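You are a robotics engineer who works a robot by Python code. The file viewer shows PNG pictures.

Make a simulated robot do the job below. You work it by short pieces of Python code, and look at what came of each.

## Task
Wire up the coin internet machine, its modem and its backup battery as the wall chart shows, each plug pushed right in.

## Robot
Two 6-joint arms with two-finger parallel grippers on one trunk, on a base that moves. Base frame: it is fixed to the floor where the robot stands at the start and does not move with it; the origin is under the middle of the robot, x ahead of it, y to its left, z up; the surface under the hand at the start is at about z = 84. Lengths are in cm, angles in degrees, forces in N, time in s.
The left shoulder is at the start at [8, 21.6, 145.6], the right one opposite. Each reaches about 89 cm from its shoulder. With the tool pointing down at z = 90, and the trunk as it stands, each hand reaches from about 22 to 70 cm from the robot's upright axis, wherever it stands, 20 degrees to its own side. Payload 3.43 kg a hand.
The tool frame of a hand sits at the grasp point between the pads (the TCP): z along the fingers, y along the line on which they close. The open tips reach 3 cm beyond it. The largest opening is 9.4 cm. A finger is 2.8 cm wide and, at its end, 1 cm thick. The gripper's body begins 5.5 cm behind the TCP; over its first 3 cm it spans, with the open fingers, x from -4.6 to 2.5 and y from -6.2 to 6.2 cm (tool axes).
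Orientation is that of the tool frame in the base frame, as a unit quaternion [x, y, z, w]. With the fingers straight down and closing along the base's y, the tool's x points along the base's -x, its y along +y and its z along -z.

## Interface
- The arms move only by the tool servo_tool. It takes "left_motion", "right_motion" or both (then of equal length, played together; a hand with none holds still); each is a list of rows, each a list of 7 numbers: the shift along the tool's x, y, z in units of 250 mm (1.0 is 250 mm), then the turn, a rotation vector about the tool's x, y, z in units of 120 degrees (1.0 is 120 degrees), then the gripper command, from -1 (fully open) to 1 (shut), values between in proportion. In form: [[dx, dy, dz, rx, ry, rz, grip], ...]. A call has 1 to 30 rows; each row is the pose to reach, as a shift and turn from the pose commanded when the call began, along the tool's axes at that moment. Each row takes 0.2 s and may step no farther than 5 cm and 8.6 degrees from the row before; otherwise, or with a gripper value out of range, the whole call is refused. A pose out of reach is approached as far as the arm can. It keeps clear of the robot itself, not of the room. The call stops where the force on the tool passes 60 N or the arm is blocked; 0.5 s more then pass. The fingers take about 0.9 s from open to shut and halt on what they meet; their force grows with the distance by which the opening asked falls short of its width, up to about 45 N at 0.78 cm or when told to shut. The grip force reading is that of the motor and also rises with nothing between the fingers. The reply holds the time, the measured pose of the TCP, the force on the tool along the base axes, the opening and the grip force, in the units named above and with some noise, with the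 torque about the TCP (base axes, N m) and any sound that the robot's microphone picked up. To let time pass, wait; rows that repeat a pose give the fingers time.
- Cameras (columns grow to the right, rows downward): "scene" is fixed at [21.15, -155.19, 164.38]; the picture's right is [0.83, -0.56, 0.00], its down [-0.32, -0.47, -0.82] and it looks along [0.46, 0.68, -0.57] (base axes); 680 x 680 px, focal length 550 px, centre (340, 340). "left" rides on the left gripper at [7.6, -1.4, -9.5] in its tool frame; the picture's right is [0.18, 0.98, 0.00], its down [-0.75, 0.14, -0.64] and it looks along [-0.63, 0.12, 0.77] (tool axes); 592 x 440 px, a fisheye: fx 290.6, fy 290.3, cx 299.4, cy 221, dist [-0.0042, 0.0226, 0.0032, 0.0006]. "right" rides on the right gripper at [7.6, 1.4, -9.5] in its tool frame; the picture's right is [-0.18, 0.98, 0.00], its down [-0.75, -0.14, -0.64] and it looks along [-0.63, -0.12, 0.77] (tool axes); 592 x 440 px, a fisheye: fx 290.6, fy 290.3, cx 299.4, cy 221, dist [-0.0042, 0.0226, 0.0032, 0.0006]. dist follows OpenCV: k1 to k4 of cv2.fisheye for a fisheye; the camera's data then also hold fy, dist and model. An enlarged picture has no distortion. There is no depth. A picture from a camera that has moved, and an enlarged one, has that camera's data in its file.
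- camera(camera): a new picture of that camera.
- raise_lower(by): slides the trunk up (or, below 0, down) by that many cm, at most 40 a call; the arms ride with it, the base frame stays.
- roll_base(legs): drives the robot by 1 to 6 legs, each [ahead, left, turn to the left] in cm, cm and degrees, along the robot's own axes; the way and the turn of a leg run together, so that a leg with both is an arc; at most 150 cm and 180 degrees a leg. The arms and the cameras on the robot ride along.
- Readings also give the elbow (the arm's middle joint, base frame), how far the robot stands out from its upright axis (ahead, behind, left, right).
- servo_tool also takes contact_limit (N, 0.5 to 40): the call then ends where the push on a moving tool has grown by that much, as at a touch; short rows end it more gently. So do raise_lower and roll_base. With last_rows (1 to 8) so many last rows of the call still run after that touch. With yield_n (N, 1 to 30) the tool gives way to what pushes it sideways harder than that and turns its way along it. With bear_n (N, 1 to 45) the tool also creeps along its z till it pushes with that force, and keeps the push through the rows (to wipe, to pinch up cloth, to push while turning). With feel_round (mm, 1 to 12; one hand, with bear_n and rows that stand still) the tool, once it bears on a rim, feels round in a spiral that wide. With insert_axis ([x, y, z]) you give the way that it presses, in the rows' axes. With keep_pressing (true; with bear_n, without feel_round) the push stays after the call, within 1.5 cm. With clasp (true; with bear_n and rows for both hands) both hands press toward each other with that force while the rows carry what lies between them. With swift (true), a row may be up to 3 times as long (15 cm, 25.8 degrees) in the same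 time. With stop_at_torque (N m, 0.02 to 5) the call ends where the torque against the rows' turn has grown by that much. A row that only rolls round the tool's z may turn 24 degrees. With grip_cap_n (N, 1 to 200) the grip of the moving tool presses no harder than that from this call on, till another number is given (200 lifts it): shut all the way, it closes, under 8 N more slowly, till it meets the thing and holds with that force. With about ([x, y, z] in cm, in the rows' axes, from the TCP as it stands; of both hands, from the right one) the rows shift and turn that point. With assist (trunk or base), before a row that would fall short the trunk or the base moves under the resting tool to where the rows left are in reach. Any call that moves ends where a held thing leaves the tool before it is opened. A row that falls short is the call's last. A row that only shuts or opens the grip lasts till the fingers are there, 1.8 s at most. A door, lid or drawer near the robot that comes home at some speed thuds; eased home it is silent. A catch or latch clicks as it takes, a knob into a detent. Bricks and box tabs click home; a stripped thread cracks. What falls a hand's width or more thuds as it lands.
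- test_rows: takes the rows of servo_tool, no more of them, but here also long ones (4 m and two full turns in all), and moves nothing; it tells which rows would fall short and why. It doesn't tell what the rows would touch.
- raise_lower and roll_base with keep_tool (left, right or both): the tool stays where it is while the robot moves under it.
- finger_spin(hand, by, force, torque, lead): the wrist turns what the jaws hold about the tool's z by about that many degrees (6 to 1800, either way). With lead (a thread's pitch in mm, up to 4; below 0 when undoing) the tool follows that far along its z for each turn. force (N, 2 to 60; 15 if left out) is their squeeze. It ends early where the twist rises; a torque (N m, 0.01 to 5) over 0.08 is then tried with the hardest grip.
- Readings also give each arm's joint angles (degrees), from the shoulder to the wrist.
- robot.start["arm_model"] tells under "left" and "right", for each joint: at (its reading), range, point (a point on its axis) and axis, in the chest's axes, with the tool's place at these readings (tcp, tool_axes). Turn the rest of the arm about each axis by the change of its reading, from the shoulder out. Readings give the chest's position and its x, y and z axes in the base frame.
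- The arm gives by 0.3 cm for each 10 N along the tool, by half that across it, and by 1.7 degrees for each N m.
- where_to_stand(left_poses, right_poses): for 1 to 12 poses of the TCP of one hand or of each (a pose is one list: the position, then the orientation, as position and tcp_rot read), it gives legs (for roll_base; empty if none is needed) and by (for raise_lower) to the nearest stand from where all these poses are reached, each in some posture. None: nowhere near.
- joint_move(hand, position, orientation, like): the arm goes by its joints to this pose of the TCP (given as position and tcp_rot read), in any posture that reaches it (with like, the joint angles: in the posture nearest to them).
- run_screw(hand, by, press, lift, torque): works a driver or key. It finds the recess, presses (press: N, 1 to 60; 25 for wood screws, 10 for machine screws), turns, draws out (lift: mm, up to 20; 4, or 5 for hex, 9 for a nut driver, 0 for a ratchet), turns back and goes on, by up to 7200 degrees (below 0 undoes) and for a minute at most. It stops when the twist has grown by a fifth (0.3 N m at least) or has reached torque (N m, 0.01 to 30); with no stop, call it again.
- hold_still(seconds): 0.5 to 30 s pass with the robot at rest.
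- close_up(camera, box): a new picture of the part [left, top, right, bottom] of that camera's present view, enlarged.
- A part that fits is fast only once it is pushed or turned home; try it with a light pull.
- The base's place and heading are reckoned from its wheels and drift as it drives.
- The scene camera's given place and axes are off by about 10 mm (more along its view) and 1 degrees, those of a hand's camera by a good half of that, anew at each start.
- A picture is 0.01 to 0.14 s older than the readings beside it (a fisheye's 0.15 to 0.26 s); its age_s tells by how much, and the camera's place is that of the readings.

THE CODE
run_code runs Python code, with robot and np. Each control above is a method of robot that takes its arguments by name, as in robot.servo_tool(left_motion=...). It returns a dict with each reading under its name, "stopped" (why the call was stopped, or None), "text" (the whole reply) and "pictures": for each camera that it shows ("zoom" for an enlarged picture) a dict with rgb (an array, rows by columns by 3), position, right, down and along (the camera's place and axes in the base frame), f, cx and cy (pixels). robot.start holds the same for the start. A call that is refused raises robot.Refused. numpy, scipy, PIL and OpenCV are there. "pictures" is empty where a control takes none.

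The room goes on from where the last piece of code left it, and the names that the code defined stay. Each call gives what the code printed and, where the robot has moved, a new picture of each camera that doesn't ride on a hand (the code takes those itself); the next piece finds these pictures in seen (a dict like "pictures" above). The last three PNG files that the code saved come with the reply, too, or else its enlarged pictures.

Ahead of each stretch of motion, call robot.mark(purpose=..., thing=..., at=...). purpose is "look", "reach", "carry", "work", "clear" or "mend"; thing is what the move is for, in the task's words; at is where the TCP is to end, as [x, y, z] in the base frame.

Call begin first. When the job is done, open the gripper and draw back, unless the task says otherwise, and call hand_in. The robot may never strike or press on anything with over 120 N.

Request:
begin()

```text
The code runs in /workdir/runs/start0.
t: 0.0
left_position: [52.6, -8.08, 106.75]
left_tcp_rot: [0.0, 1.0, 0.0, -0.001]
left_ft_force: [0.7, 0.0, -0.5]
left_wrist_torque: [-0.01, 0.02, 0.0]
left_finger_gap: 9.4
left_grasp_force: 0.0
left_joint angles: [-33.6, 33.4, 0.0, 81.2, 0.0, -114.6, 33.6]
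left_elbow: [27.16, 8.93, 117.47]
right_position: [38.53, -53.43, 101.11]
right_tcp_rot: [-0.001, 1.0, 0.0, 0.0]
right_ft_force: [-0.5, 0.1, -0.1]
right_wrist_torque: [-0.02, 0.01, 0.01]
right_finger_gap: 9.39
right_grasp_force: 0.1
right_joint angles: [46.3, 16.1, 0.0, 98.2, 0.0, -114.4, -46.3]
right_elbow: [17.29, -31.58, 111.92]
trunk travel left (down, up): [-78.8, 5.2]
robot x, y, heading: [-0.23, 0.11, 0.0]
stands out: [58.0, 33.2, 31.2, 59.6]
chest position: [0.06, -0.01, 145.65]
chest axes: [[1.0, 0.0, -0.0002], [0.0, 1.0, 0.0001], [0.0002, -0.0001, 1.0]]
at 0 s; pictures: scene
```

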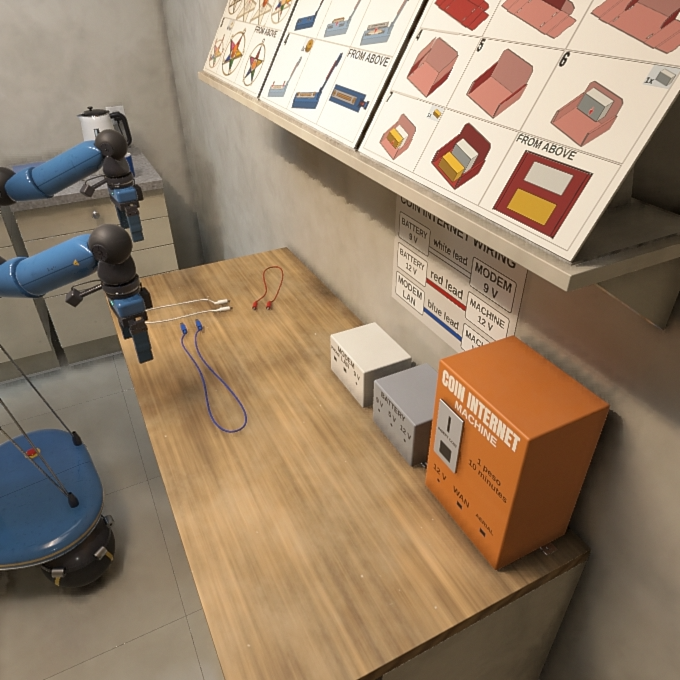

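```python
from PIL import Image
import json
def save(p,name): Image.fromarray(np.asarray(p['rgb']).astype(np.uint8)).save(name)
print(robot.start.keys())
print(robot.start['arm_model'])
r=robot.close_up(camera='scene',box=[380,190,540,350]); p=r['pictures']; print(r['text'],p.keys()); save(p['zoom'],'a.png')
print({k:v for k,v in p['zoom'].items() if k!='rgb'})
r=robot.camera(camera='left'); save(r['pictures']['left'],'b.png');print({k:v for k,v in r['pictures']['left'].items() if k!='rgb'})
r=robot.camera(camera='right'); save(r['pictures']['right'],'c.png')
```

```text
dict_keys(['stopped', 'text', 't', 'left_position', 'left_tcp_rot', 'left_ft_force', 'left_wrist_torque', 'left_finger_gap', 'left_grasp_force', 'left_joint angles', 'left_elbow', 'right_position', 'right_tcp_rot', 'right_ft_force', 'right_wrist_torque', 'right_finger_gap', 'right_grasp_force', 'right_joint angles', 'right_elbow', 'trunk travel left (down, up)', 'robot x, y, heading', 'stands out', 'chest position', 'chest axes', 'pictures', 'arm_model'])
{'left': {'at': [-33.57, 33.42, 0.0, 81.15, 0.0, -114.57, 33.57], 'range': [[-107.0, 107.0], [-66.0, 124.0], [0.0, 0.0], [2.0, 147.0], [-164.0, 164.0], [-115.0, 115.0], [-172.0, 172.0]], 'point': [[7.97, 21.58, 10.21], [7.97, 21.58, 0.02], [12.96, 18.27, -9.05], [27.18, 8.83, -28.19], [36.17, 2.87, -27.32], [52.53, -7.98, -18.34], [52.53, -7.98, -25.34]], 'axis': [[-0.0002, 0.0001, 1.0], [-0.5529, -0.8333, 0.0], [0.0, 0.0, 0.0], [-0.5529, -0.8333, 0.0], [-0.7577, 0.5028, -0.4161], [-0.5529, -0.8333, 0.0], [-0.0002, 0.0001, 1.0]], 'slides': [False, False, False, False, False, False, False], 'tcp': [52.53, -7.99, -38.84], 'tool_axes': [[-1.0, 0.0, -0.0002], [0.0, 1.0, -0.0001], [0.0002, -0.0001, -1.0]]}, 'right': {'at': [46.29, 16.12, 0.0, 98.23, -0.01,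 -114.35, -46.29], 'range': [[-107.0, 107.0], [-66.0, 124.0], [0.0, 0.0], [2.0, 147.0], [-164.0, 164.0], [-115.0, 115.0], [-172.0, 172.0]], 'point': [[7.97, -21.54, 10.21], [7.97, -21.54, 0.03], [10.06, -23.73, -10.42], [17.39, -31.39, -33.76], [24.84, -39.19, -32.94], [38.43, -53.41, -24.03], [38.43, -53.41, -31.03]], 'axis': [[0.0002, -0.0001, -1.0], [-0.7228, -0.691, -0.0001], [0.0, 0.0, 0.0], [-0.7228, -0.691, -0.0001], [0.6294, -0.6584, 0.4126], [-0.7229, -0.691, 0.0], [0.0002, -0.0002, -1.0]], 'slides': [False, False, False, False, False, False, False], 'tcp': [38.44, -53.41, -44.53], 'tool_axes': [[-1.0, 0.0001, -0.0002], [0.0001, 1.0, -0.0002], [0.0002, -0.0002, -1.0]]}}
4.25 times; it has an f, cx and cy of its own dict_keys(['zoom'])
{'position': array([  21.15, -155.19,  164.38]), 'right': array([ 0.8289, -0.5594,  0.    ]), 'down': array([-0.3186, -0.4721, -0.822 ]), 'along': array([ 0.4598,  0.6813, -0.5695]), 'f': 2337.8, 'cx': -170.0, 'cy': 637.5, 'age_s': 0.106}
{'position': array([ 44.89,  -9.38, 116.14]), 'right': array([-1.849e-01,  9.827e-01,  9.000e-04]), 'down': array([0.7543, 0.1414, 0.6411]), 'along': array([ 0.6299,  0.1192, -0.7675]), 'f': 290.6, 'cx': 299.4, 'cy': 221.0, 'fy': 290.3, 'dist': array([-0.0042,  0.0226,  0.0032,  0.0006]), 'model': 'fisheye', 'age_s': 0.199}
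at 0 s; pictures: a.png, b.png, c.png
```

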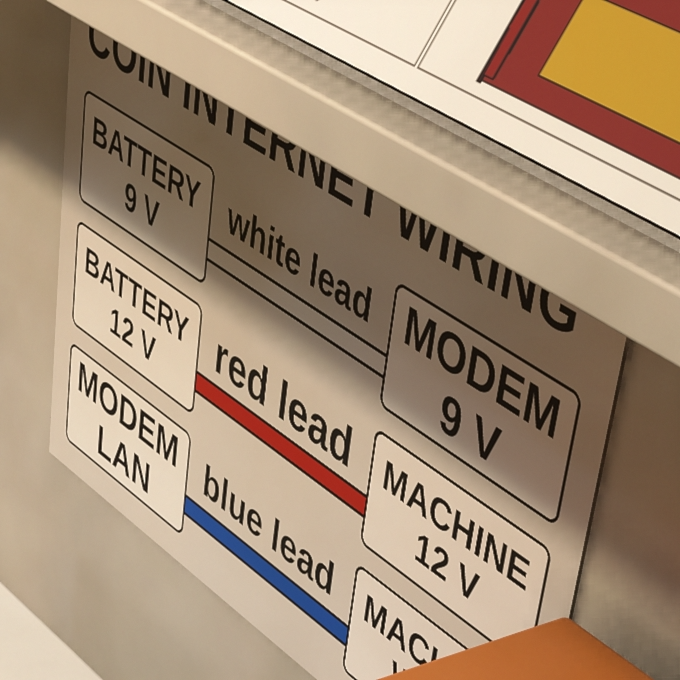

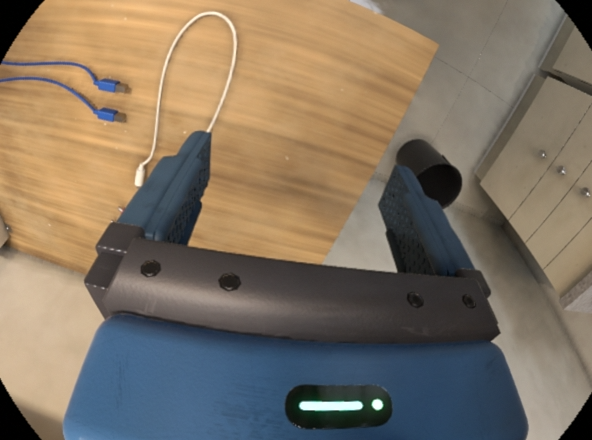

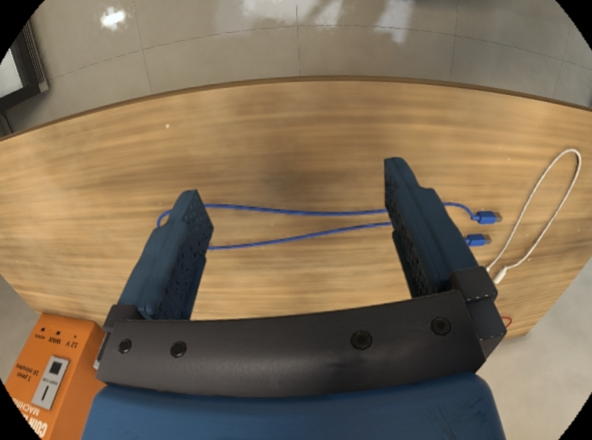

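```python
Z={}
def zoom(cam,box,name):
    r=robot.close_up(camera=cam,box=box); p=r['pictures']['zoom']; save(p,name+'.png'); Z[name]=p; return p
zoom('scene',[320,315,420,415],'modem')
zoom('scene',[360,370,460,470],'batt')
zoom('scene',[410,450,530,570],'mach')
```

```text
at 0 s; pictures: modem.png, batt.png, mach.png
```

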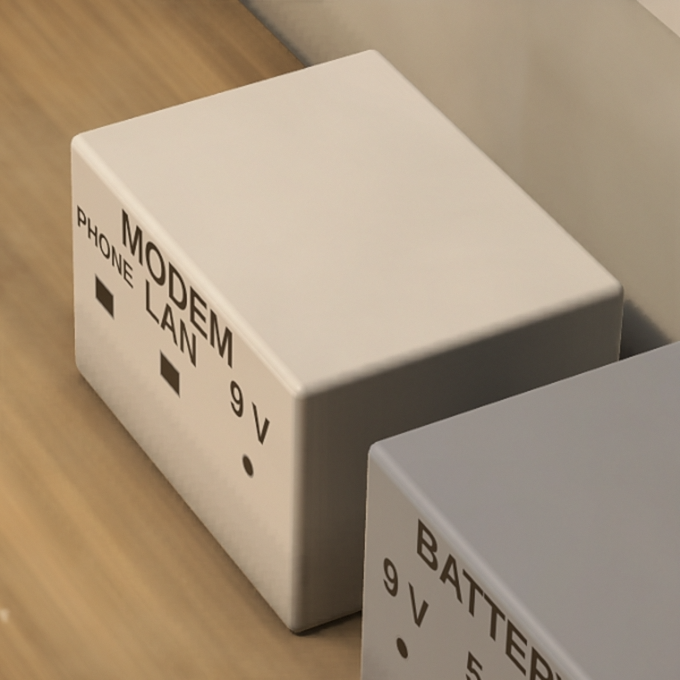

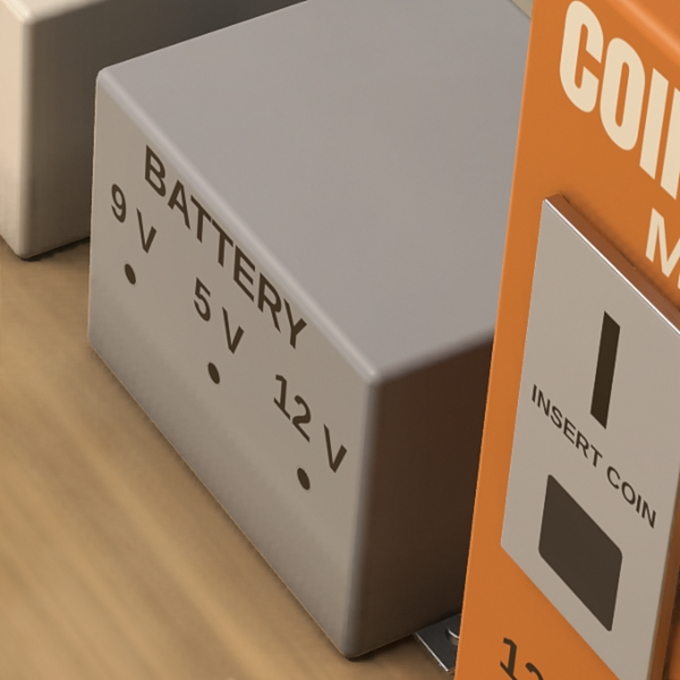

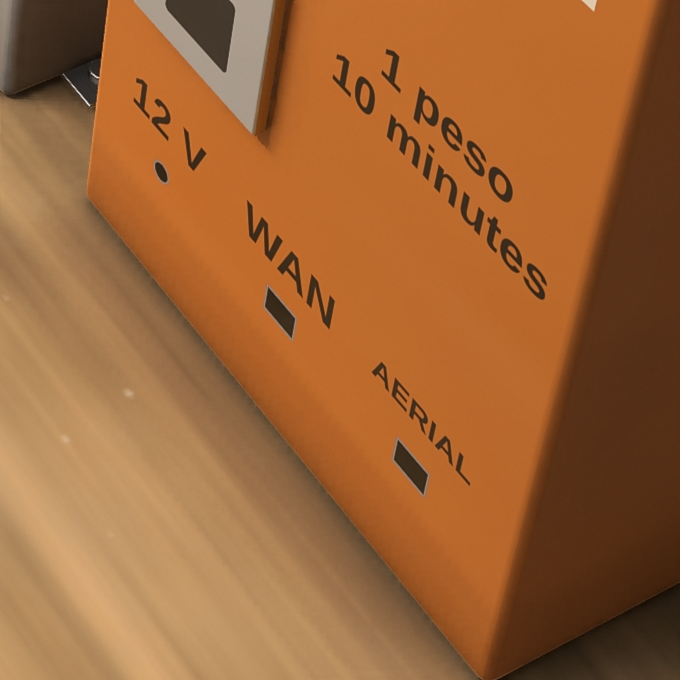

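```python
zoom('scene',[210,245,310,345],'red')
zoom('scene',[140,270,240,370],'white')
zoom('scene',[150,300,290,440],'blue')
```

```text
at 0 s; pictures: red.png, white.png, blue.png
```

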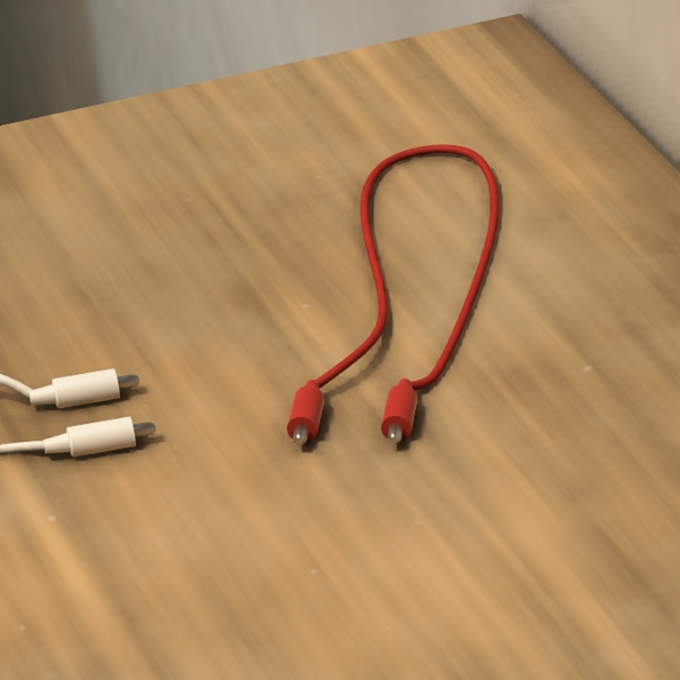

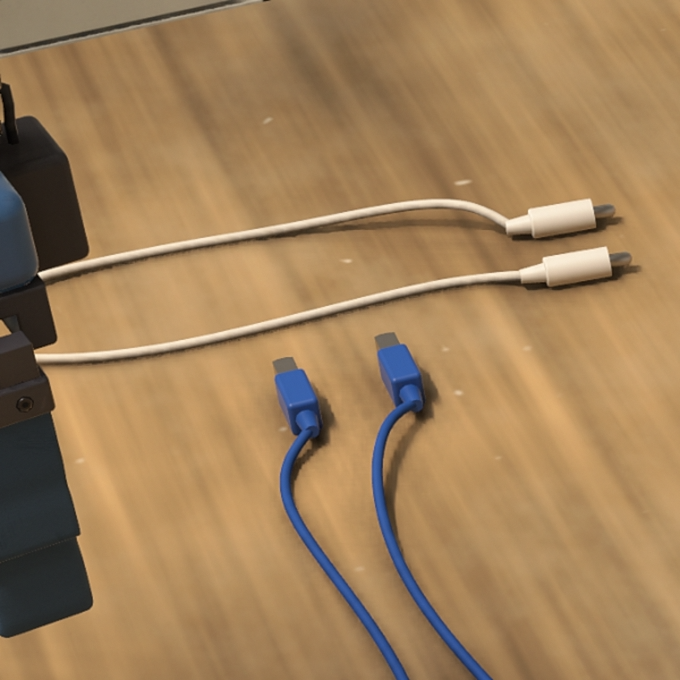

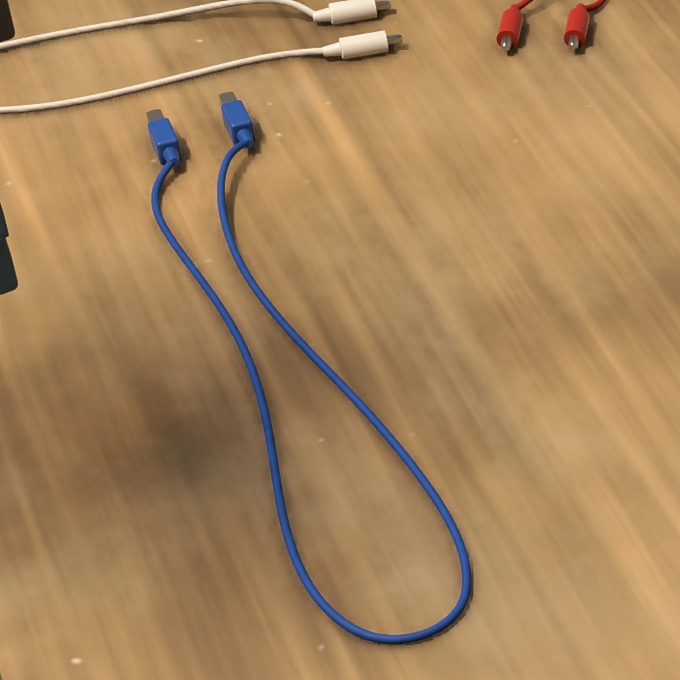

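```python
import cv2
from scipy.spatial.transform import Rotation as Rot
np.set_printoptions(precision=2,suppress=True)
def ray(p,u,v):
    if p.get('model')=='fisheye':
        K=np.array([[p['f'],0,p['cx']],[0,p['fy'],p['cy']],[0,0,1.]])
        x,y=cv2.fisheye.undistortPoints(np.array([[[u,v]]],float),K,np.array(p['dist'],float))[0,0]
    else:
        x=(u-p['cx'])/p['f']; y=(v-p['cy'])/p.get('fy',p['f'])
    d=np.array(p['right'])*x+np.array(p['down'])*y+np.array(p['along'])
    return np.array(p['position'],float),d/np.linalg.norm(d)
def onz(p,u,v,z=84):
    o,d=ray(p,u,v); return o+d*(z-o[2])/d[2]
def onplane(p,u,v,P,n):
    o,d=ray(p,u,v); return o+d*np.dot(np.array(P)-o,n)/np.dot(d,n)
def proj(p,X):
    X=np.array(X,float)-p['position']; c=np.array([X@p['right'],X@p['down'],X@p['along']])
    if p.get('model')=='fisheye':
        K=np.array([[p['f'],0,p['cx']],[0,p['fy'],p['cy']],[0,0,1.]])
        return cv2.fisheye.projectPoints(c.reshape(1,1,3),np.zeros(3),np.zeros(3),K,np.array(p['dist'],float))[0][0,0]
    return np.array([p['cx']+p['f']*c[0]/c[2],p['cy']+p.get('fy',p['f'])*c[1]/c[2]])
def tri(rays):
    A=np.zeros((3,3));b=np.zeros(3)
    for o,d in rays:
        M=np.eye(3)-np.outer(d,d);A+=M;b+=M@o
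    X=np.linalg.solve(A,b)
    return X,[float(np.linalg.norm(np.cross(X-o,d)).round(2)) for o,d in rays]
S0=robot.start['pictures']['scene']
print('table corners',onz(S0,288,247),onz(S0,589,551),onz(S0,226,679),onz(S0,130,375),onz(S0,355,679),onz(S0,140,277))
print('modem bottom',onz(Z['modem'],77,372),onz(Z['modem'],296,634))
print('batt bottom',onz(Z['batt'],89,345),onz(Z['batt'],348,659))
print('mach bottom',onz(Z['mach'],87,197),onz(Z['mach'],485,679),onz(S0,565,533))
print('red',onz(Z['red'],306,410,84.7),onz(Z['red'],300,440,84.7),onz(Z['red'],400,410,84.7),onz(Z['red'],394,440,84.7),onz(Z['red'],445,148))
print('white',onz(Z['white'],530,222,84.7),onz(Z['white'],593,214,84.7),onz(Z['white'],614,211,84.7),onz(Z['white'],546,272,84.7),onz(Z['white'],610,262,84.7),onz(Z['white'],632,259,84.7))
print('blue',onz(Z['white'],303,412,84.7),onz(Z['white'],283,362,84.7),onz(Z['white'],406,388,84.7),onz(Z['white'],385,337,84.7),onz(Z['blue'],400,638))
```

```text
table corners [102.42  -3.22  84.  ] [  85.9  -132.75   84.  ] [  28.   -117.37   84.  ] [ 37.06 -43.4   84.  ] [  42.52 -127.17   84.  ] [54.11  3.55 84.  ]
modem bottom [ 77.39 -68.17  84.  ] [ 75.7  -83.51  84.  ]
batt bottom [ 75.06 -87.83  84.  ] [  73.41 -102.25   84.  ]
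mach bottom [  72.76 -107.09   84.  ] [  70.56 -126.5    84.  ] [  85.52 -128.31   84.  ]
red [ 75.3  -32.43  84.7 ] [ 74.03 -34.41  84.7 ] [ 78.51 -34.59  84.7 ] [ 77.2  -36.55  84.7 ] [ 91.9 -13.7  84. ]
white [ 67.3  -25.28  84.7 ] [ 69.73 -26.15  84.7 ] [ 70.56 -26.41  84.7 ] [ 66.22 -29.32  84.7 ] [ 68.7  -30.06  84.7 ] [ 69.55 -30.35  84.7 ]
blue [ 54.29 -33.62  84.7 ] [ 54.93 -29.8   84.7 ] [ 58.21 -34.24  84.7 ] [ 58.93 -30.31  84.7 ] [ 49.   -74.08  84.  ]
at 0 s; pictures: none, as the robot has not moved
```

```python
zoom('scene',[50,240,180,370],'rh')
zoom('scene',[60,140,170,250],'lh')
zoom('left',[70,50,190,170],'lblue')
```

```text
at 0 s; pictures: rh.png, lh.png, lblue.png
```

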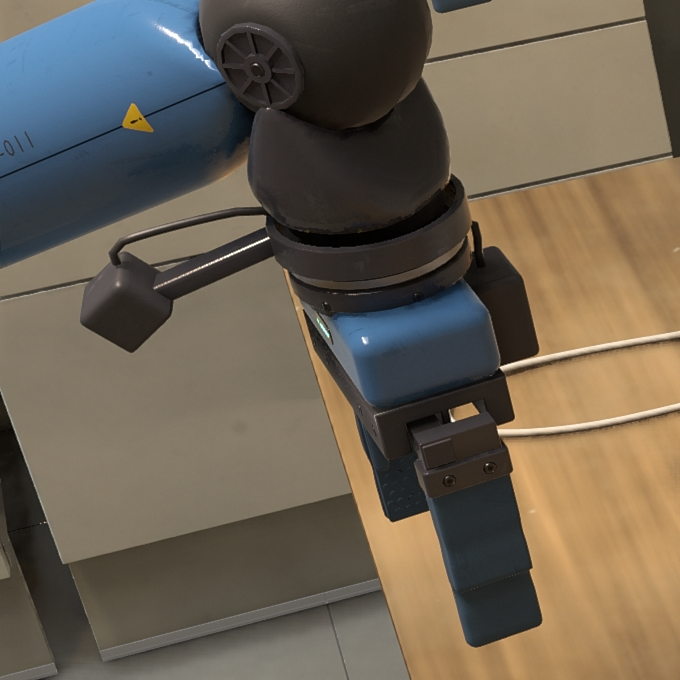

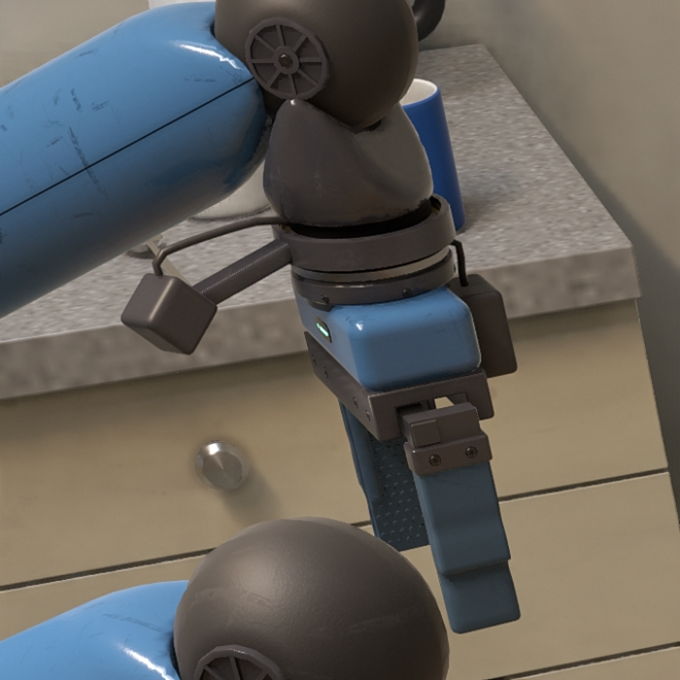

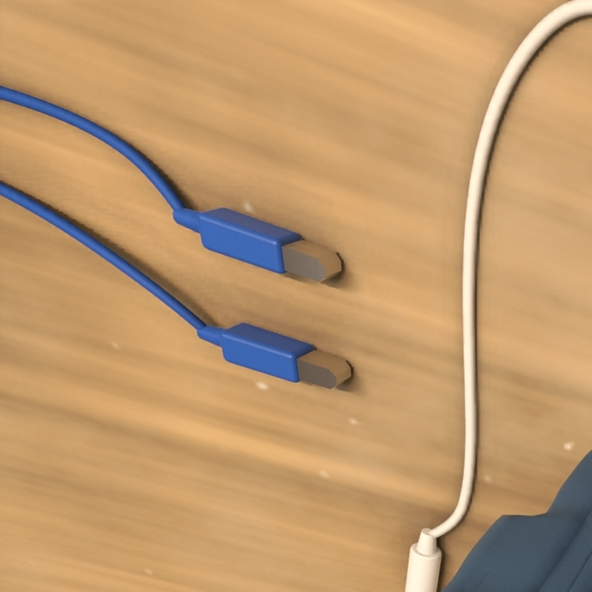

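```python
zoom('right',[440,180,540,280],'rblue')
zoom('left',[90,130,200,240],'lwhite')
zoom('right',[0,300,120,420],'rmach')
R0=robot.camera(camera='right')['pictures']['right']; L0=robot.camera(camera='left')['pictures']['left']
print('obj floor',onz(R0,48,88,0),onz(R0,30,25,0),onz(R0,0,115,0))
print('table corner',tri([ray(L0,438,46)]+[(np.array([0,0,84.]),np.array([1,0,0.]))]) , onz(L0,438,46), onz(L0,330,258), onz(L0,365,8))
print('edge R',onz(R0,300,82),onz(R0,50,125),onz(R0,560,104))
n=np.array([0.9936,-0.113,0])
for nm,P,pts in [('modem',[75.7,-83.51,84],[(104,296),(170,373),(248,466),(72,138),(299,392)]),('batt',[73.41,-102.25,84],[(130,274),(213,373),(304,479),(99,72),(372,380)]),('mach',[70.56,-126.5,84],[(161,172),(280,312),(411,467),(255,137)])]:
    for u,v in pts: print(nm,onplane(Z[nm],u,v,P,n))
print('mach top',onplane(S0,440,360,[70.56,-126.5,84],n),onplane(S0,529,440,[70.56,-126.5,84],n))
print('modem back top',onz(Z['modem'],373,49,93.2),onz(Z['modem'],623,286,93.2))
```

```text
obj floor [  21.12 -168.77    0.  ] [  -9.16 -163.61    0.  ] [  18.48 -214.27    0.  ]
table corner (array([43.77,  2.44, 85.17]), [2.7, 2.7]) [43.68  5.99 84.  ] [78.08  1.97 84.  ] [42.24 -3.06 84.  ]
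edge R [ 36.76 -52.9   84.  ] [ 32.59 -82.51  84.  ] [ 40.85 -22.66  84.  ]
modem [ 77.22 -70.17  88.62]
modem [ 76.68 -74.92  88.61]
modem [ 76.08 -80.2   88.51]
modem [ 77.48 -67.89  93.72]
modem [ 75.73 -83.23  93.63]
batt [ 74.81 -89.95  88.66]
batt [ 74.28 -94.63  88.58]
batt [ 73.73 -99.43  88.57]
batt [ 75.06 -87.7   94.81]
batt [  73.44 -102.     94.56]
mach [  72.39 -110.37   88.58]
mach [  71.72 -116.33   88.54]
mach [  71.04 -122.31   88.46]
mach [  71.97 -114.09   93.92]
mach top [  72.82 -106.67  112.67] [  70.6  -126.15  112.61]
modem back top [ 89.67 -68.51  93.2 ] [ 87.89 -84.15  93.2 ]
at 0 s; pictures: rblue.png, lwhite.png, rmach.png
```

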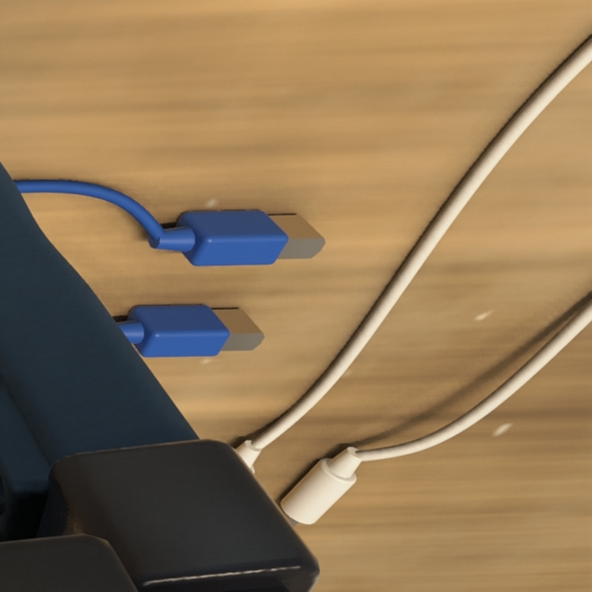

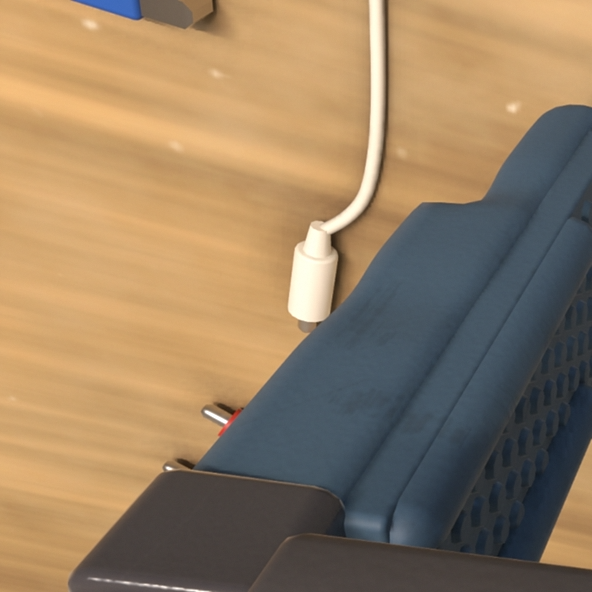

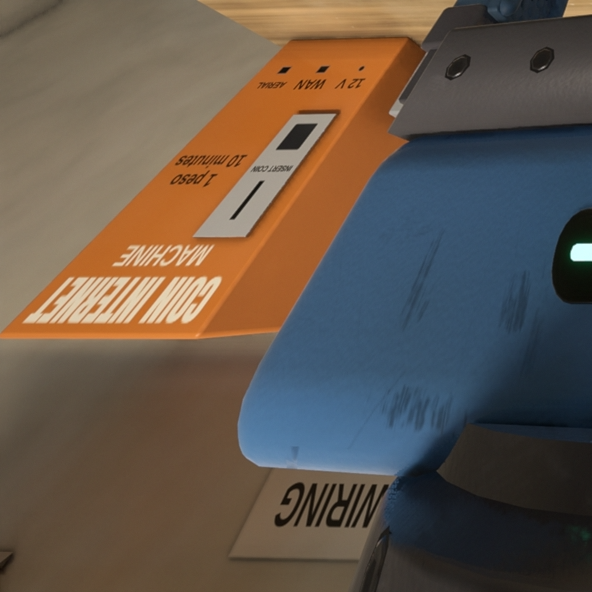

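```python
obs={'A':[('white',463,182),('rblue',502,430)],
'B':[('white',346,261),('rblue',484,316),('lwhite',513,107)],
'C':[('white',445,349),('lblue',354,421)],
'D':[('white',527,348),('lblue',324,474)],
'E':[('white',458,393),('rblue',207,361),('lblue',262,386)],
'F':[('white',285,429),('rblue',211,203),('lblue',248,206)],
'm12':[('mach',161,172),('rmach',361.5,68.5)],'wan':[('mach',280,312),('rmach',322,69)],'aer':[('mach',411,467),('rmach',284.5,70)]}
for k,o in obs.items():
    print(k,tri([ray(Z[n_],u,v) for n_,u,v in o]),[onz(Z[n_],u,v) for n_,u,v in o])
    if len(o)==3: print('   hands only',tri([ray(Z[n_],u,v) for n_,u,v in o[1:]]))
st=robot.start
def T(r,h): return np.array(r[h+'_position'],float),Rot.from_quat(r[h+'_tcp_rot']).as_matrix()
for h,z in (('right','rh'),('left','lh')):
    p,R=T(st,h)
    for q in ([1.4,-5.7,3],[-1.4,-5.7,3],[1.4,4.7,3],[7.6,1.4 if h=='right' else -1.4,-9.5]):
        print(h,q,proj(Z[z],p+R@np.array(q)))
```

```text
A (array([ 66.5 , -20.13,  85.16]), [0.67, 0.67]) [array([ 66.69, -19.46,  84.  ]), array([ 69.15, -17.58,  84.  ])]
B (array([ 60.78, -21.45,  83.73]), [0.56, 1.23, 0.8]) [array([ 60.15, -22.81,  84.  ]), array([ 62.34, -20.95,  84.  ]), array([ 59.87, -20.85,  84.  ])]
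   hands only (array([ 60.8 , -21.34,  84.16]), [0.98, 0.98])
C (array([ 61.12, -30.09,  83.07]), [0.21, 0.21]) [array([ 60.9 , -31.39,  84.  ]), array([ 60.43, -29.45,  84.  ])]
D (array([ 63.85, -31.97,  83.13]), [0.22, 0.22]) [array([ 63.63, -33.14,  84.  ]), array([ 63.1 , -31.31,  84.  ])]
E (array([ 60.27, -32.44,  84.37]), [1.55, 1.86, 0.76]) [array([ 60.08, -34.65,  84.  ]), array([ 62.95, -29.88,  84.  ]), array([ 59.62, -32.71,  84.  ])]
   hands only (array([ 59.37, -31.73,  86.12]), [0.72, 0.72])
F (array([ 54.03, -31.94,  83.62]), [0.46, 1.17, 0.87]) [array([ 53.58, -33.29,  84.  ]), array([ 55.27, -31.72,  84.  ]), array([ 53.1 , -31.15,  84.  ])]
   hands only (array([ 53.99, -31.76,  84.08]), [0.98, 0.98])
m12 (array([  71.98, -110.82,   89.6 ]), [0.24, 0.24]) [array([  75.49, -107.66,   84.  ]), array([  83.55, -127.04,   84.  ])]
wan (array([  71.13, -116.82,   89.66]), [0.14, 0.14]) [array([  74.74, -114.  ,   84.  ]), array([  82.33, -134.68,   84.  ])]
aer (array([  70.4 , -122.76,   89.65]), [0.13, 0.13]) [array([  73.97, -120.37,   84.  ]), array([  81.38, -142.2 ,   84.  ])]
right [1.4, -5.7, 3] [463.26 628.01]
right [-1.4, -5.7, 3] [535.06 603.78]
right [1.4, 4.7, 3] [383.91 501.75]
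right [7.6, 1.4, -9.5] [162.94 315.32]
left [1.4, -5.7, 3] [457.05 613.68]
left [-1.4, -5.7, 3] [522.38 598.51]
left [1.4, 4.7, 3] [386.17 532.75]
left [7.6, -1.4, -9.5] [206.07 326.23]
at 0 s; pictures: none, as the robot has not moved
```

```python
zoom('scene',[0,330,300,630],'base')
zoom('right',[0,0,300,180],'under')
zoom('left',[300,20,560,280],'under2')
yaw0=np.radians(-7.0)
ED=np.array([np.cos(yaw0),np.sin(yaw0),0]);ES=np.array([-np.sin(yaw0),np.cos(yaw0),0])
def ds(X): return np.array([X@ED,X@ES,X[2]])
print(onz(S0,85,588,0),onz(S0,115,550,8),onz(S0,103,490,25),onz(S0,80,435,25),onz(S0,73,503,27),onz(S0,78,442,27))
print('bracket',ds(onplane(S0,665,326,ED*102,ED)),ds(onplane(S0,679,290,ED*102,ED)),'chart',ds(onplane(S0,526,270,ED*102,ED)),ds(onplane(Z['rmach'],229,557,ED*102,ED)))
for z in (125,130,135,140): print(z,ds(onz(S0,570,280,z)),ds(onz(S0,198,76,z)))
```

```text
[  9.25 -27.93   0.  ] [ 21.   -25.97   8.  ] [ 23.93 -15.82  25.  ] [23.7  14.11 25.  ] [ 14.91 -17.83  27.  ] [22.28  8.5  27.  ]
bracket [ 102.   -118.79  126.79] [ 102.   -118.73  131.9 ] chart [102.   -95.   123.58] [102.   -96.17 127.15]
125 [ 103.43 -102.4   125.  ] [100.1   94.49 125.  ]
130 [  95.36 -108.63  130.  ] [ 92.46  63.26 130.  ]
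135 [  87.3  -114.86  135.  ] [ 84.82  32.03 135.  ]
140 [  79.23 -121.09  140.  ] [ 77.17   0.81 140.  ]
at 0 s; pictures: base.png, under.png, under2.png
```

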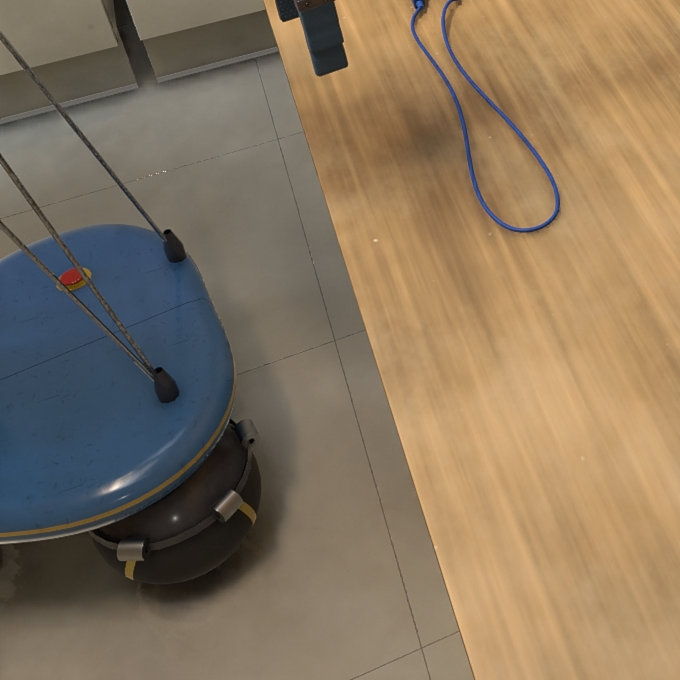

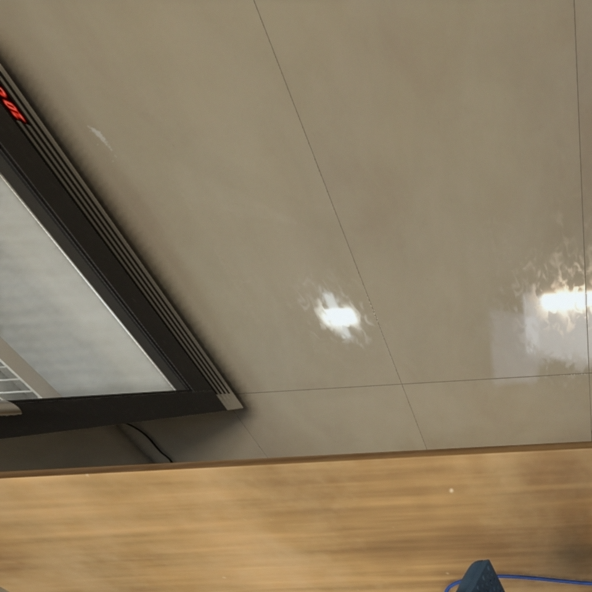

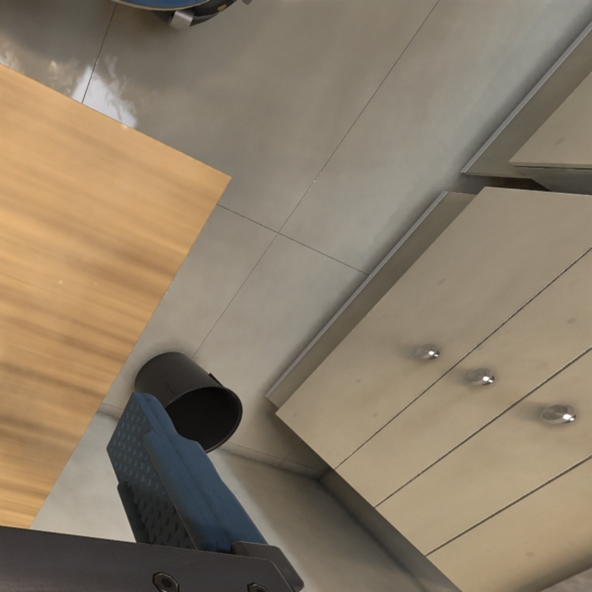

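```python
from PIL import ImageDraw
def overlay(p,pts,name,lines=()):
    im=Image.fromarray(np.asarray(p['rgb']).astype(np.uint8)); d=ImageDraw.Draw(im)
    for X in pts:
        u,v=proj(p,X); d.line([u-4,v,u+4,v],fill=(0,255,0)); d.line([u,v-4,u,v+4],fill=(0,255,0))
    for A,B in lines:
        a=proj(p,A);b=proj(p,B); d.line([*a,*b],fill=(255,0,255))
    im.save(name)
p,R=T(st,'right')
pts=[p+R@np.array([x,y,z]) for x in (-1.4,1.4) for y in (-5.7,-4.7,4.7,5.7) for z in (3,)]+[p+R@np.array([x,y,0]) for x in (-1.4,1.4) for y in (-4.7,4.7)]
overlay(zoom('right',[95,175,245,325],'f1'),pts,'f1.png')
overlay(zoom('right',[350,145,510,305],'f2'),pts,'f2.png')
overlay(zoom('right',[80,20,520,440],'f3'),pts,'f3.png')
for k in ('f1','f2','f3'): print({a:b for a,b in Z[k].items() if a!='rgb'})
r=robot.camera(camera='right'); print(r.keys(), r['text'])
```

```text
{'position': array([ 30.96, -51.9 , 110.56]), 'right': array([0.18, 0.98, 0.  ]), 'down': array([ 0.75, -0.14,  0.64]), 'along': array([ 0.63, -0.12, -0.77]), 'f': 847.2, 'cx': 752.7, 'cy': 185.5, 'age_s': 0.227}
{'position': array([ 30.96, -51.9 , 110.56]), 'right': array([0.18, 0.98, 0.  ]), 'down': array([ 0.75, -0.14,  0.64]), 'along': array([ 0.63, -0.12, -0.77]), 'f': 806.5, 'cx': -142.1, 'cy': 281.0, 'age_s': 0.227}
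{'position': array([ 30.96, -51.9 , 110.56]), 'right': array([0.18, 0.98, 0.  ]), 'down': array([ 0.75, -0.14,  0.64]), 'along': array([ 0.63, -0.12, -0.77]), 'f': 244.9, 'cx': 294.6, 'cy': 277.9, 'age_s': 0.227}
dict_keys(['stopped', 'text', 'taken', 'pictures']) taken
at 0 s; pictures: f1.png, f2.png, f3.png
```

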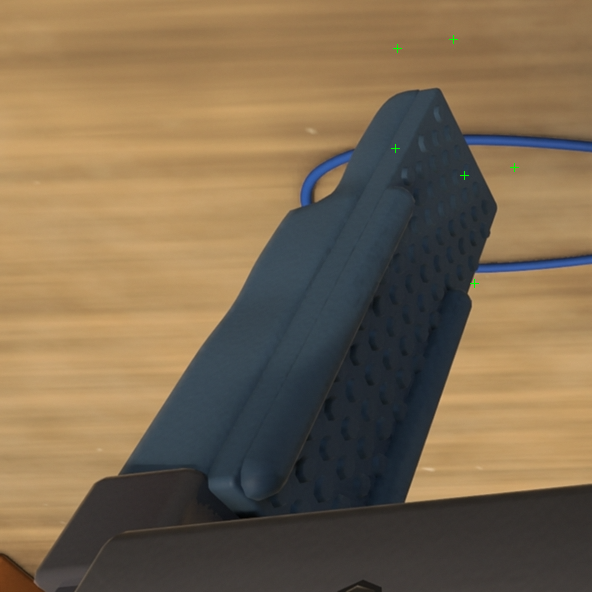

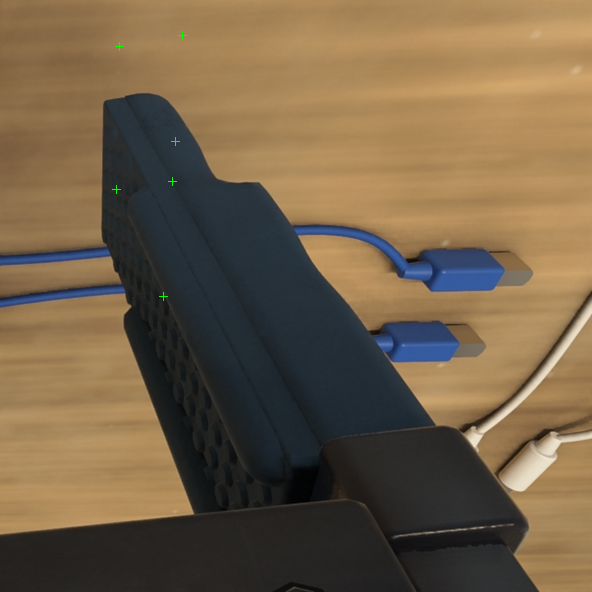

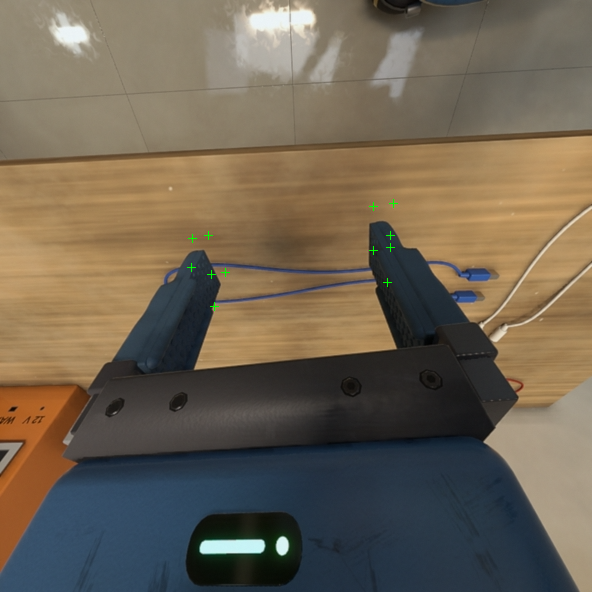

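```python
from scipy.optimize import least_squares
zoom('right',[105,310,205,380],'s1'); zoom('right',[340,295,470,370],'s2')
zoom('scene',[115,305,175,365],'rfing')
def camR(p):
    M=np.array([p['right'],p['down'],p['along']]).T
    U,_,V=np.linalg.svd(M); return U@V
p,R=T(st,'right')
np.set_printoptions(precision=4)
for i in range(4):
    q=robot.camera(camera='right')['pictures']['right']; print(q['position'],q['right'],q['along'],R.T@(q['position']-p))
print(R.T@camR(q)); print(st['right_position'],st['right_tcp_rot'])
np.set_printoptions(precision=2)
```

```text
[ 30.96 -51.9  110.56] [0.1835 0.983  0.0009] [ 0.6309 -0.117  -0.7669] [ 7.5669  1.5451 -9.45  ]
[ 30.96 -51.9  110.56] [0.1835 0.983  0.0009] [ 0.6309 -0.117  -0.7669] [ 7.5669  1.5451 -9.45  ]
[ 30.96 -51.9  110.56] [0.1835 0.983  0.0009] [ 0.6309 -0.117  -0.7669] [ 7.5669  1.5451 -9.45  ]
[ 30.96 -51.9  110.56] [0.1835 0.983  0.0009] [ 0.6309 -0.117  -0.7669] [ 7.5669  1.5451 -9.45  ]
[[-0.1854 -0.7536 -0.6307]
 [ 0.9827 -0.1428 -0.1183]
 [-0.0009 -0.6417  0.767 ]]
[38.53, -53.43, 101.11] [-0.001, 1.0, 0.0, 0.0]
at 0 s; pictures: s1.png, s2.png, rfing.png
```

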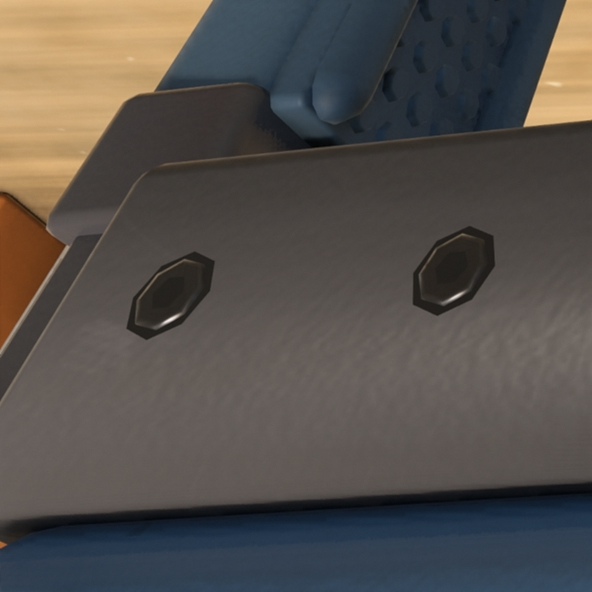

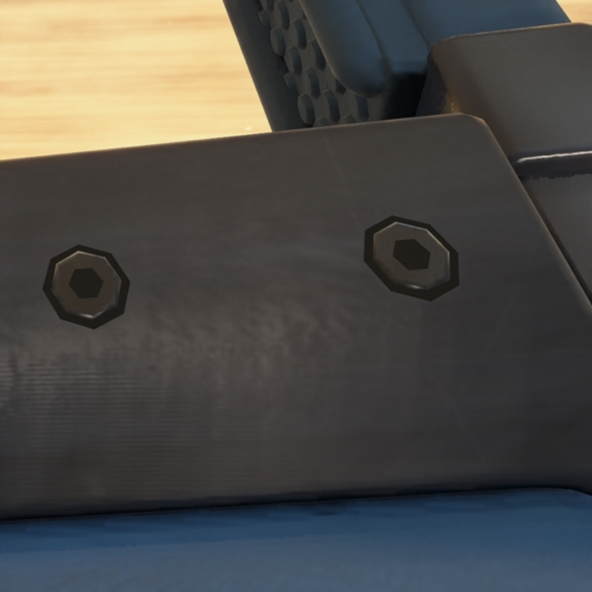

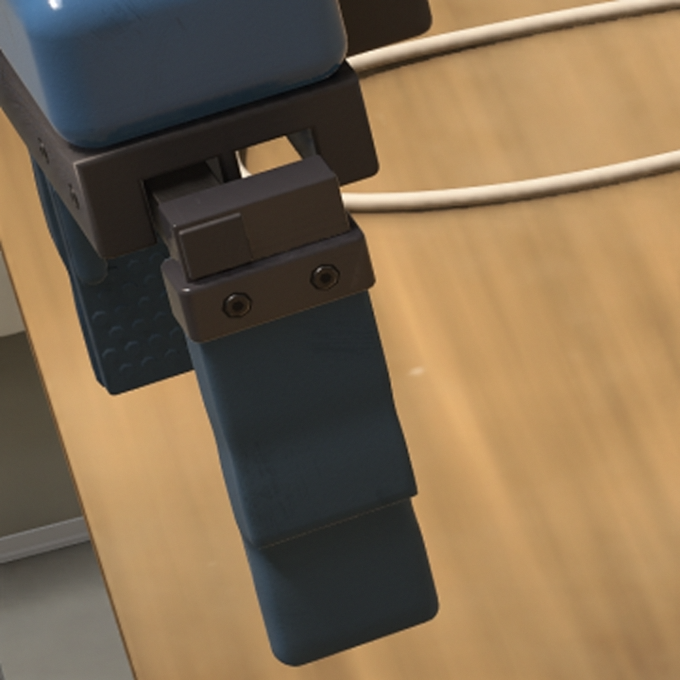

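```python
def mountR(sg):
    a=np.radians(10.65); e=np.radians(39.92)
    rt=np.array([-sg*np.sin(a),np.cos(a),0]); al=np.array([-np.sin(e)*np.cos(a),-sg*np.sin(e)*np.sin(a),np.cos(e)])
    return np.array([rt,np.cross(al,rt),al]).T
MR={'right':mountR(1),'left':mountR(-1)}; MT={'right':np.array([7.6,1.43,-9.47]),'left':np.array([7.6,-1.43,-9.47])}
print(MR['right'])
def bearing(p,u,v):
    o,d=ray(p,u,v); return camR(p).T@d
fo=[('f1',438,88),('f1',497,208),('f2',104,100),('f2',103,240)]
so=[('s1',170.5,295.5),('s1',453.5,270.5),('s2',86.5,286.5),('s2',411,258)]
def fres(c,w,sc):
    Rm=Rot.from_rotvec(c[3:6]).as_matrix()@MR['right']; t=MT['right']+c[:3]
    P=[[w,-4.7,3],[-w,-4.7,3],[w,4.7,3],[-w,4.7,3]]+[[2.0,y,sc[0]] for y in (-sc[1],-sc[2],sc[2],sc[1])]
    res=[]
    for i,((n_,u,v),X) in enumerate(zip(fo+so,P)):
        q=Rm.T@(np.array(X)-t); z=Z[n_]; s=3 if i<4 else 1.5
        res+=[(z['cx']+z['f']*q[0]/q[2]-u)/s,(z['cy']+z['f']*q[1]/q[2]-v)/s]
    return res
def f(x): return np.r_[fres(x[:6],x[6],x[7:10]),x[:3]/0.4,x[3:6]/0.008,(x[6]-1.3)/0.1]
s=least_squares(f,np.r_[np.zeros(6),1.3,-6,4,2.5]); print(s.x[:3],np.degrees(s.x[3:6]),s.x[6:],s.fun)
print(np.sqrt(np.diag(np.linalg.inv(s.jac.T@s.jac))))
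p,R=T(st,'right')
for u,v in [(280,668),(442,615),(258,547),(417,494),(198,343),(370,292)]:
    print(R.T@(onplane(Z['rfing'],u,v,p+R@np.array([0,-5.8,0]),[0,1,0])-p))
for u,v in [(540,352),(520,255)]:
    print('motor',R.T@(onplane(Z['rh'],u,v,p+R@np.array([0,-2,0]),[0,1,0])-p))
```

```text
[[-0.18 -0.75 -0.63]
 [ 0.98 -0.14 -0.12]
 [ 0.   -0.64  0.77]]
[0.26 0.53 0.47] [ 0.02  1.09 -0.14] [ 1.36 -6.06  4.07  2.23] [-1.37  0.18 -0.85  0.96 -1.04 -0.14 -0.87 -1.68  1.03 -0.56 -0.64 -0.11
 -0.55  0.3   0.9   0.42  0.66  1.32  1.18  0.03  2.38 -0.31  0.65]
[0.08 0.04 0.09 0.   0.01 0.   0.03 0.07 0.05 0.03]
[ 1.39 -5.8   3.92]
[-1.53 -5.8   3.96]
[ 1.24 -5.8   1.32]
[-1.59 -5.8   1.31]
[ 1.35 -5.8  -3.06]
[-1.62 -5.8  -3.01]
motor [-4.5  -2.01 -5.52]
motor [-4.57 -2.01 -9.77]
at 0 s; pictures: none, as the robot has not moved
```

```python
CAL={'right':s.x[:6].copy(),'left':np.zeros(6)}
AM=robot.start['arm_model']
def fk(h,q):
    m=AM[h]; R=np.eye(3); t=np.zeros(3); pts=[]
    for i in range(7):
        pt=np.array(m['point'][i]); pts.append(R@pt+t)
        if i==2: continue
        Ri=Rot.from_rotvec(np.array(m['axis'][i])*np.radians(q[i]-m['at'][i])).as_matrix()
        t=t+R@(pt-Ri@pt); R=R@Ri
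    return R@np.array(m['tcp'])+t, R@np.array(m['tool_axes']).T, pts
def Rz(a): return Rot.from_euler('z',a,degrees=True).as_matrix()
def W(d,s_,z): return ED*d+ES*s_+np.array([0,0,z])
def tool(yaw,tilt,roll=0):
    t=np.radians(tilt); R=np.array([[-np.cos(t),0,np.sin(t)],[0,1,0],[-np.sin(t),0,-np.cos(t)]])
    return Rz(yaw)@R@Rz(roll)
def ik(h,P,R,chest,head,q0=None):
    Pc=Rz(head).T@(P-chest); Rc=Rz(head).T@R; idx=[0,1,3,4,5,6]; rg=np.array(AM[h]['range'])[idx]
    def full(x): return np.insert(x,2,0)
    def f(x):
        p,r,_=fk(h,full(x)); return np.r_[p-Pc,20*Rot.from_matrix(r@Rc.T).as_rotvec()]
    x0=np.array(q0 if q0 is not None else [0,35,0,60,0,-80,0],float)[idx]
    s=least_squares(f,np.clip(x0,rg[:,0]+.01,rg[:,1]-.01),bounds=(rg[:,0],rg[:,1])); q=full(s.x)
    return q.round(0),round(float(np.linalg.norm(s.fun)),2),ds(Rz(head)@fk(h,q)[2][3]+chest).round(0)
for bd,cz in ((14,136),(16,134)):
  print(bd,cz)
  for nm,h,bs,P,R in [('redA','right',-3,W(79,-22,87.4),tool(-122,26)),('redA up','right',-3,W(79,-22,100),tool(-122,26)),
    ('red2','right',-30,W(77,-44,87.4),tool(80,26)),('white','right',-15,W(69,-18,87.4),tool(-18,26)),('blue','right',-25,W(60,-26,87.4),tool(80,26)),
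    ('m12','right',-70,W(82,-100.7,91.3),tool(-7,26)),('b12','right',-74,W(82,-89.7,91.3),tool(-7,26)),('b12h','left',-74,W(89,-80,96.5),tool(-50,50)),
    ('b9','right',-72,W(82,-80,91.3),tool(-7,26)),('b9h','left',-72,W(92,-80,96.5),tool(-65,55)),('lan','right',-55,W(82,-65,91.3),tool(-7,26)),('lanh','left',-55,W(91,-60,95.5),tool(-55,55))]:
    print(nm,ik(h,P,R,W(bd,bs,cz),-7))
def plen(p,pts): 
    X=np.array([onz(p,u,v,84.2) for u,v in pts]); return np.linalg.norm(np.diff(X,axis=0),axis=1).sum()
print('red len',plen(Z['red'],[(315,383),(370,345),(384,310),(368,240),(365,195),(385,162),(440,148),(480,160),(495,200),(485,260),(455,335),(435,378),(412,384)]))
print('blue len',plen(Z['blue'],[(173,162),(156,200),(175,248),(225,315),(258,385),(280,500),(310,590),(380,638),(445,622),(467,575),(440,500),(370,412),(280,320),(235,255),(221,185),(243,143)]))
print('white len',plen(L0,[(142,165),(155,145),(160,90),(172,48),(195,18),(215,13),(233,30),(233,65),(215,120),(195,160)]))
```

```text
14 136
redA (array([-10.,  58.,   0.,  12., -21., -86., 129.]), 0.24, array([ 54., -19., 120.]))
redA up (array([ -10.,   50.,    0.,   51.,  -24., -115.,  117.]), 0.34, array([ 52., -19., 116.]))
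red2 (array([  2.,  33.,   0.,  61.,  26., -93., -87.]), 0.0, array([ 45., -52., 107.]))
white (array([-28.,  13.,   0.,  92., -16., -84.,  38.]), 0.0, array([ 32., -31., 101.]))
blue (array([-17.,   6.,   0., 100.,  24., -96., -65.]), 0.0, array([ 29., -44., 100.]))
m12 (array([ 10.,  28.,   0.,  76.,   5., -78., -10.]), 0.0, array([ 42., -95., 106.]))
b12 (array([ -7.,  27.,   0.,  78.,  -3., -79.,   6.]), 0.0, array([ 42., -93., 105.]))
b12h (array([-17.,  40.,   0.,  55.,  26., -51., -34.]), 0.0, array([ 47., -60., 111.]))
b9 (array([-15.,  29.,   0.,  73.,  -7., -78.,  15.]), 0.0, array([ 42., -88., 106.]))
b9h (array([-14.,  60.,   0.,  12.,  56., -42., -77.]), 0.39, array([ 54., -59., 121.]))
lan (array([-13.,  29.,   0.,  75.,  -6., -78.,  13.]), 0.0, array([ 42., -72., 106.]))
lanh (array([-14.,  44.,   0.,  42.,  41., -45., -53.]), 0.0, array([ 49., -40., 113.]))
16 134
redA (array([ -10.,   45.,    0.,   42.,  -21., -102.,  124.]), 0.0, array([ 52., -19., 111.]))
redA up (array([ -10.,   49.,    0.,   54.,  -25., -115.,  116.]), 3.04, array([ 53., -19., 113.]))
red2 (array([  2.,  29.,   0.,  71.,  26., -98., -84.]), 0.0, array([ 45., -52., 104.]))
white (array([-29.,  10.,   0.,  98., -16., -89.,  38.]), 0.0, array([ 33., -32.,  99.]))
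blue (array([ -18.,    4.,    0.,  106.,   25., -100.,  -62.]), 0.0, array([ 30., -45.,  98.]))
m12 (array([ 11.,  25.,   0.,  84.,   5., -84., -10.]), 0.0, array([ 42., -95., 103.]))
b12 (array([ -7.,  24.,   0.,  86.,  -3., -84.,   6.]), 0.0, array([ 42., -93., 102.]))
b12h (array([-17.,  36.,   0.,  66.,  23., -57., -30.]), 0.0, array([ 47., -60., 107.]))
b9 (array([-15.,  27.,   0.,  82.,  -7., -83.,  15.]), 0.0, array([ 43., -88., 103.]))
b9h (array([-15.,  48.,   0.,  41.,  45., -53., -60.]), 0.0, array([ 52., -58., 113.]))
lan (array([-13.,  26.,   0.,  83.,  -6., -83.,  13.]), 0.0, array([ 43., -72., 103.]))
lanh (array([-14.,  39.,   0.,  56.,  36., -51., -45.]), 0.0, array([ 49., -40., 108.]))
red len 46.925067178606625
blue len 85.76737176481923
white len 43.08514194745385
at 0 s; pictures: none, as the robot has not moved
```

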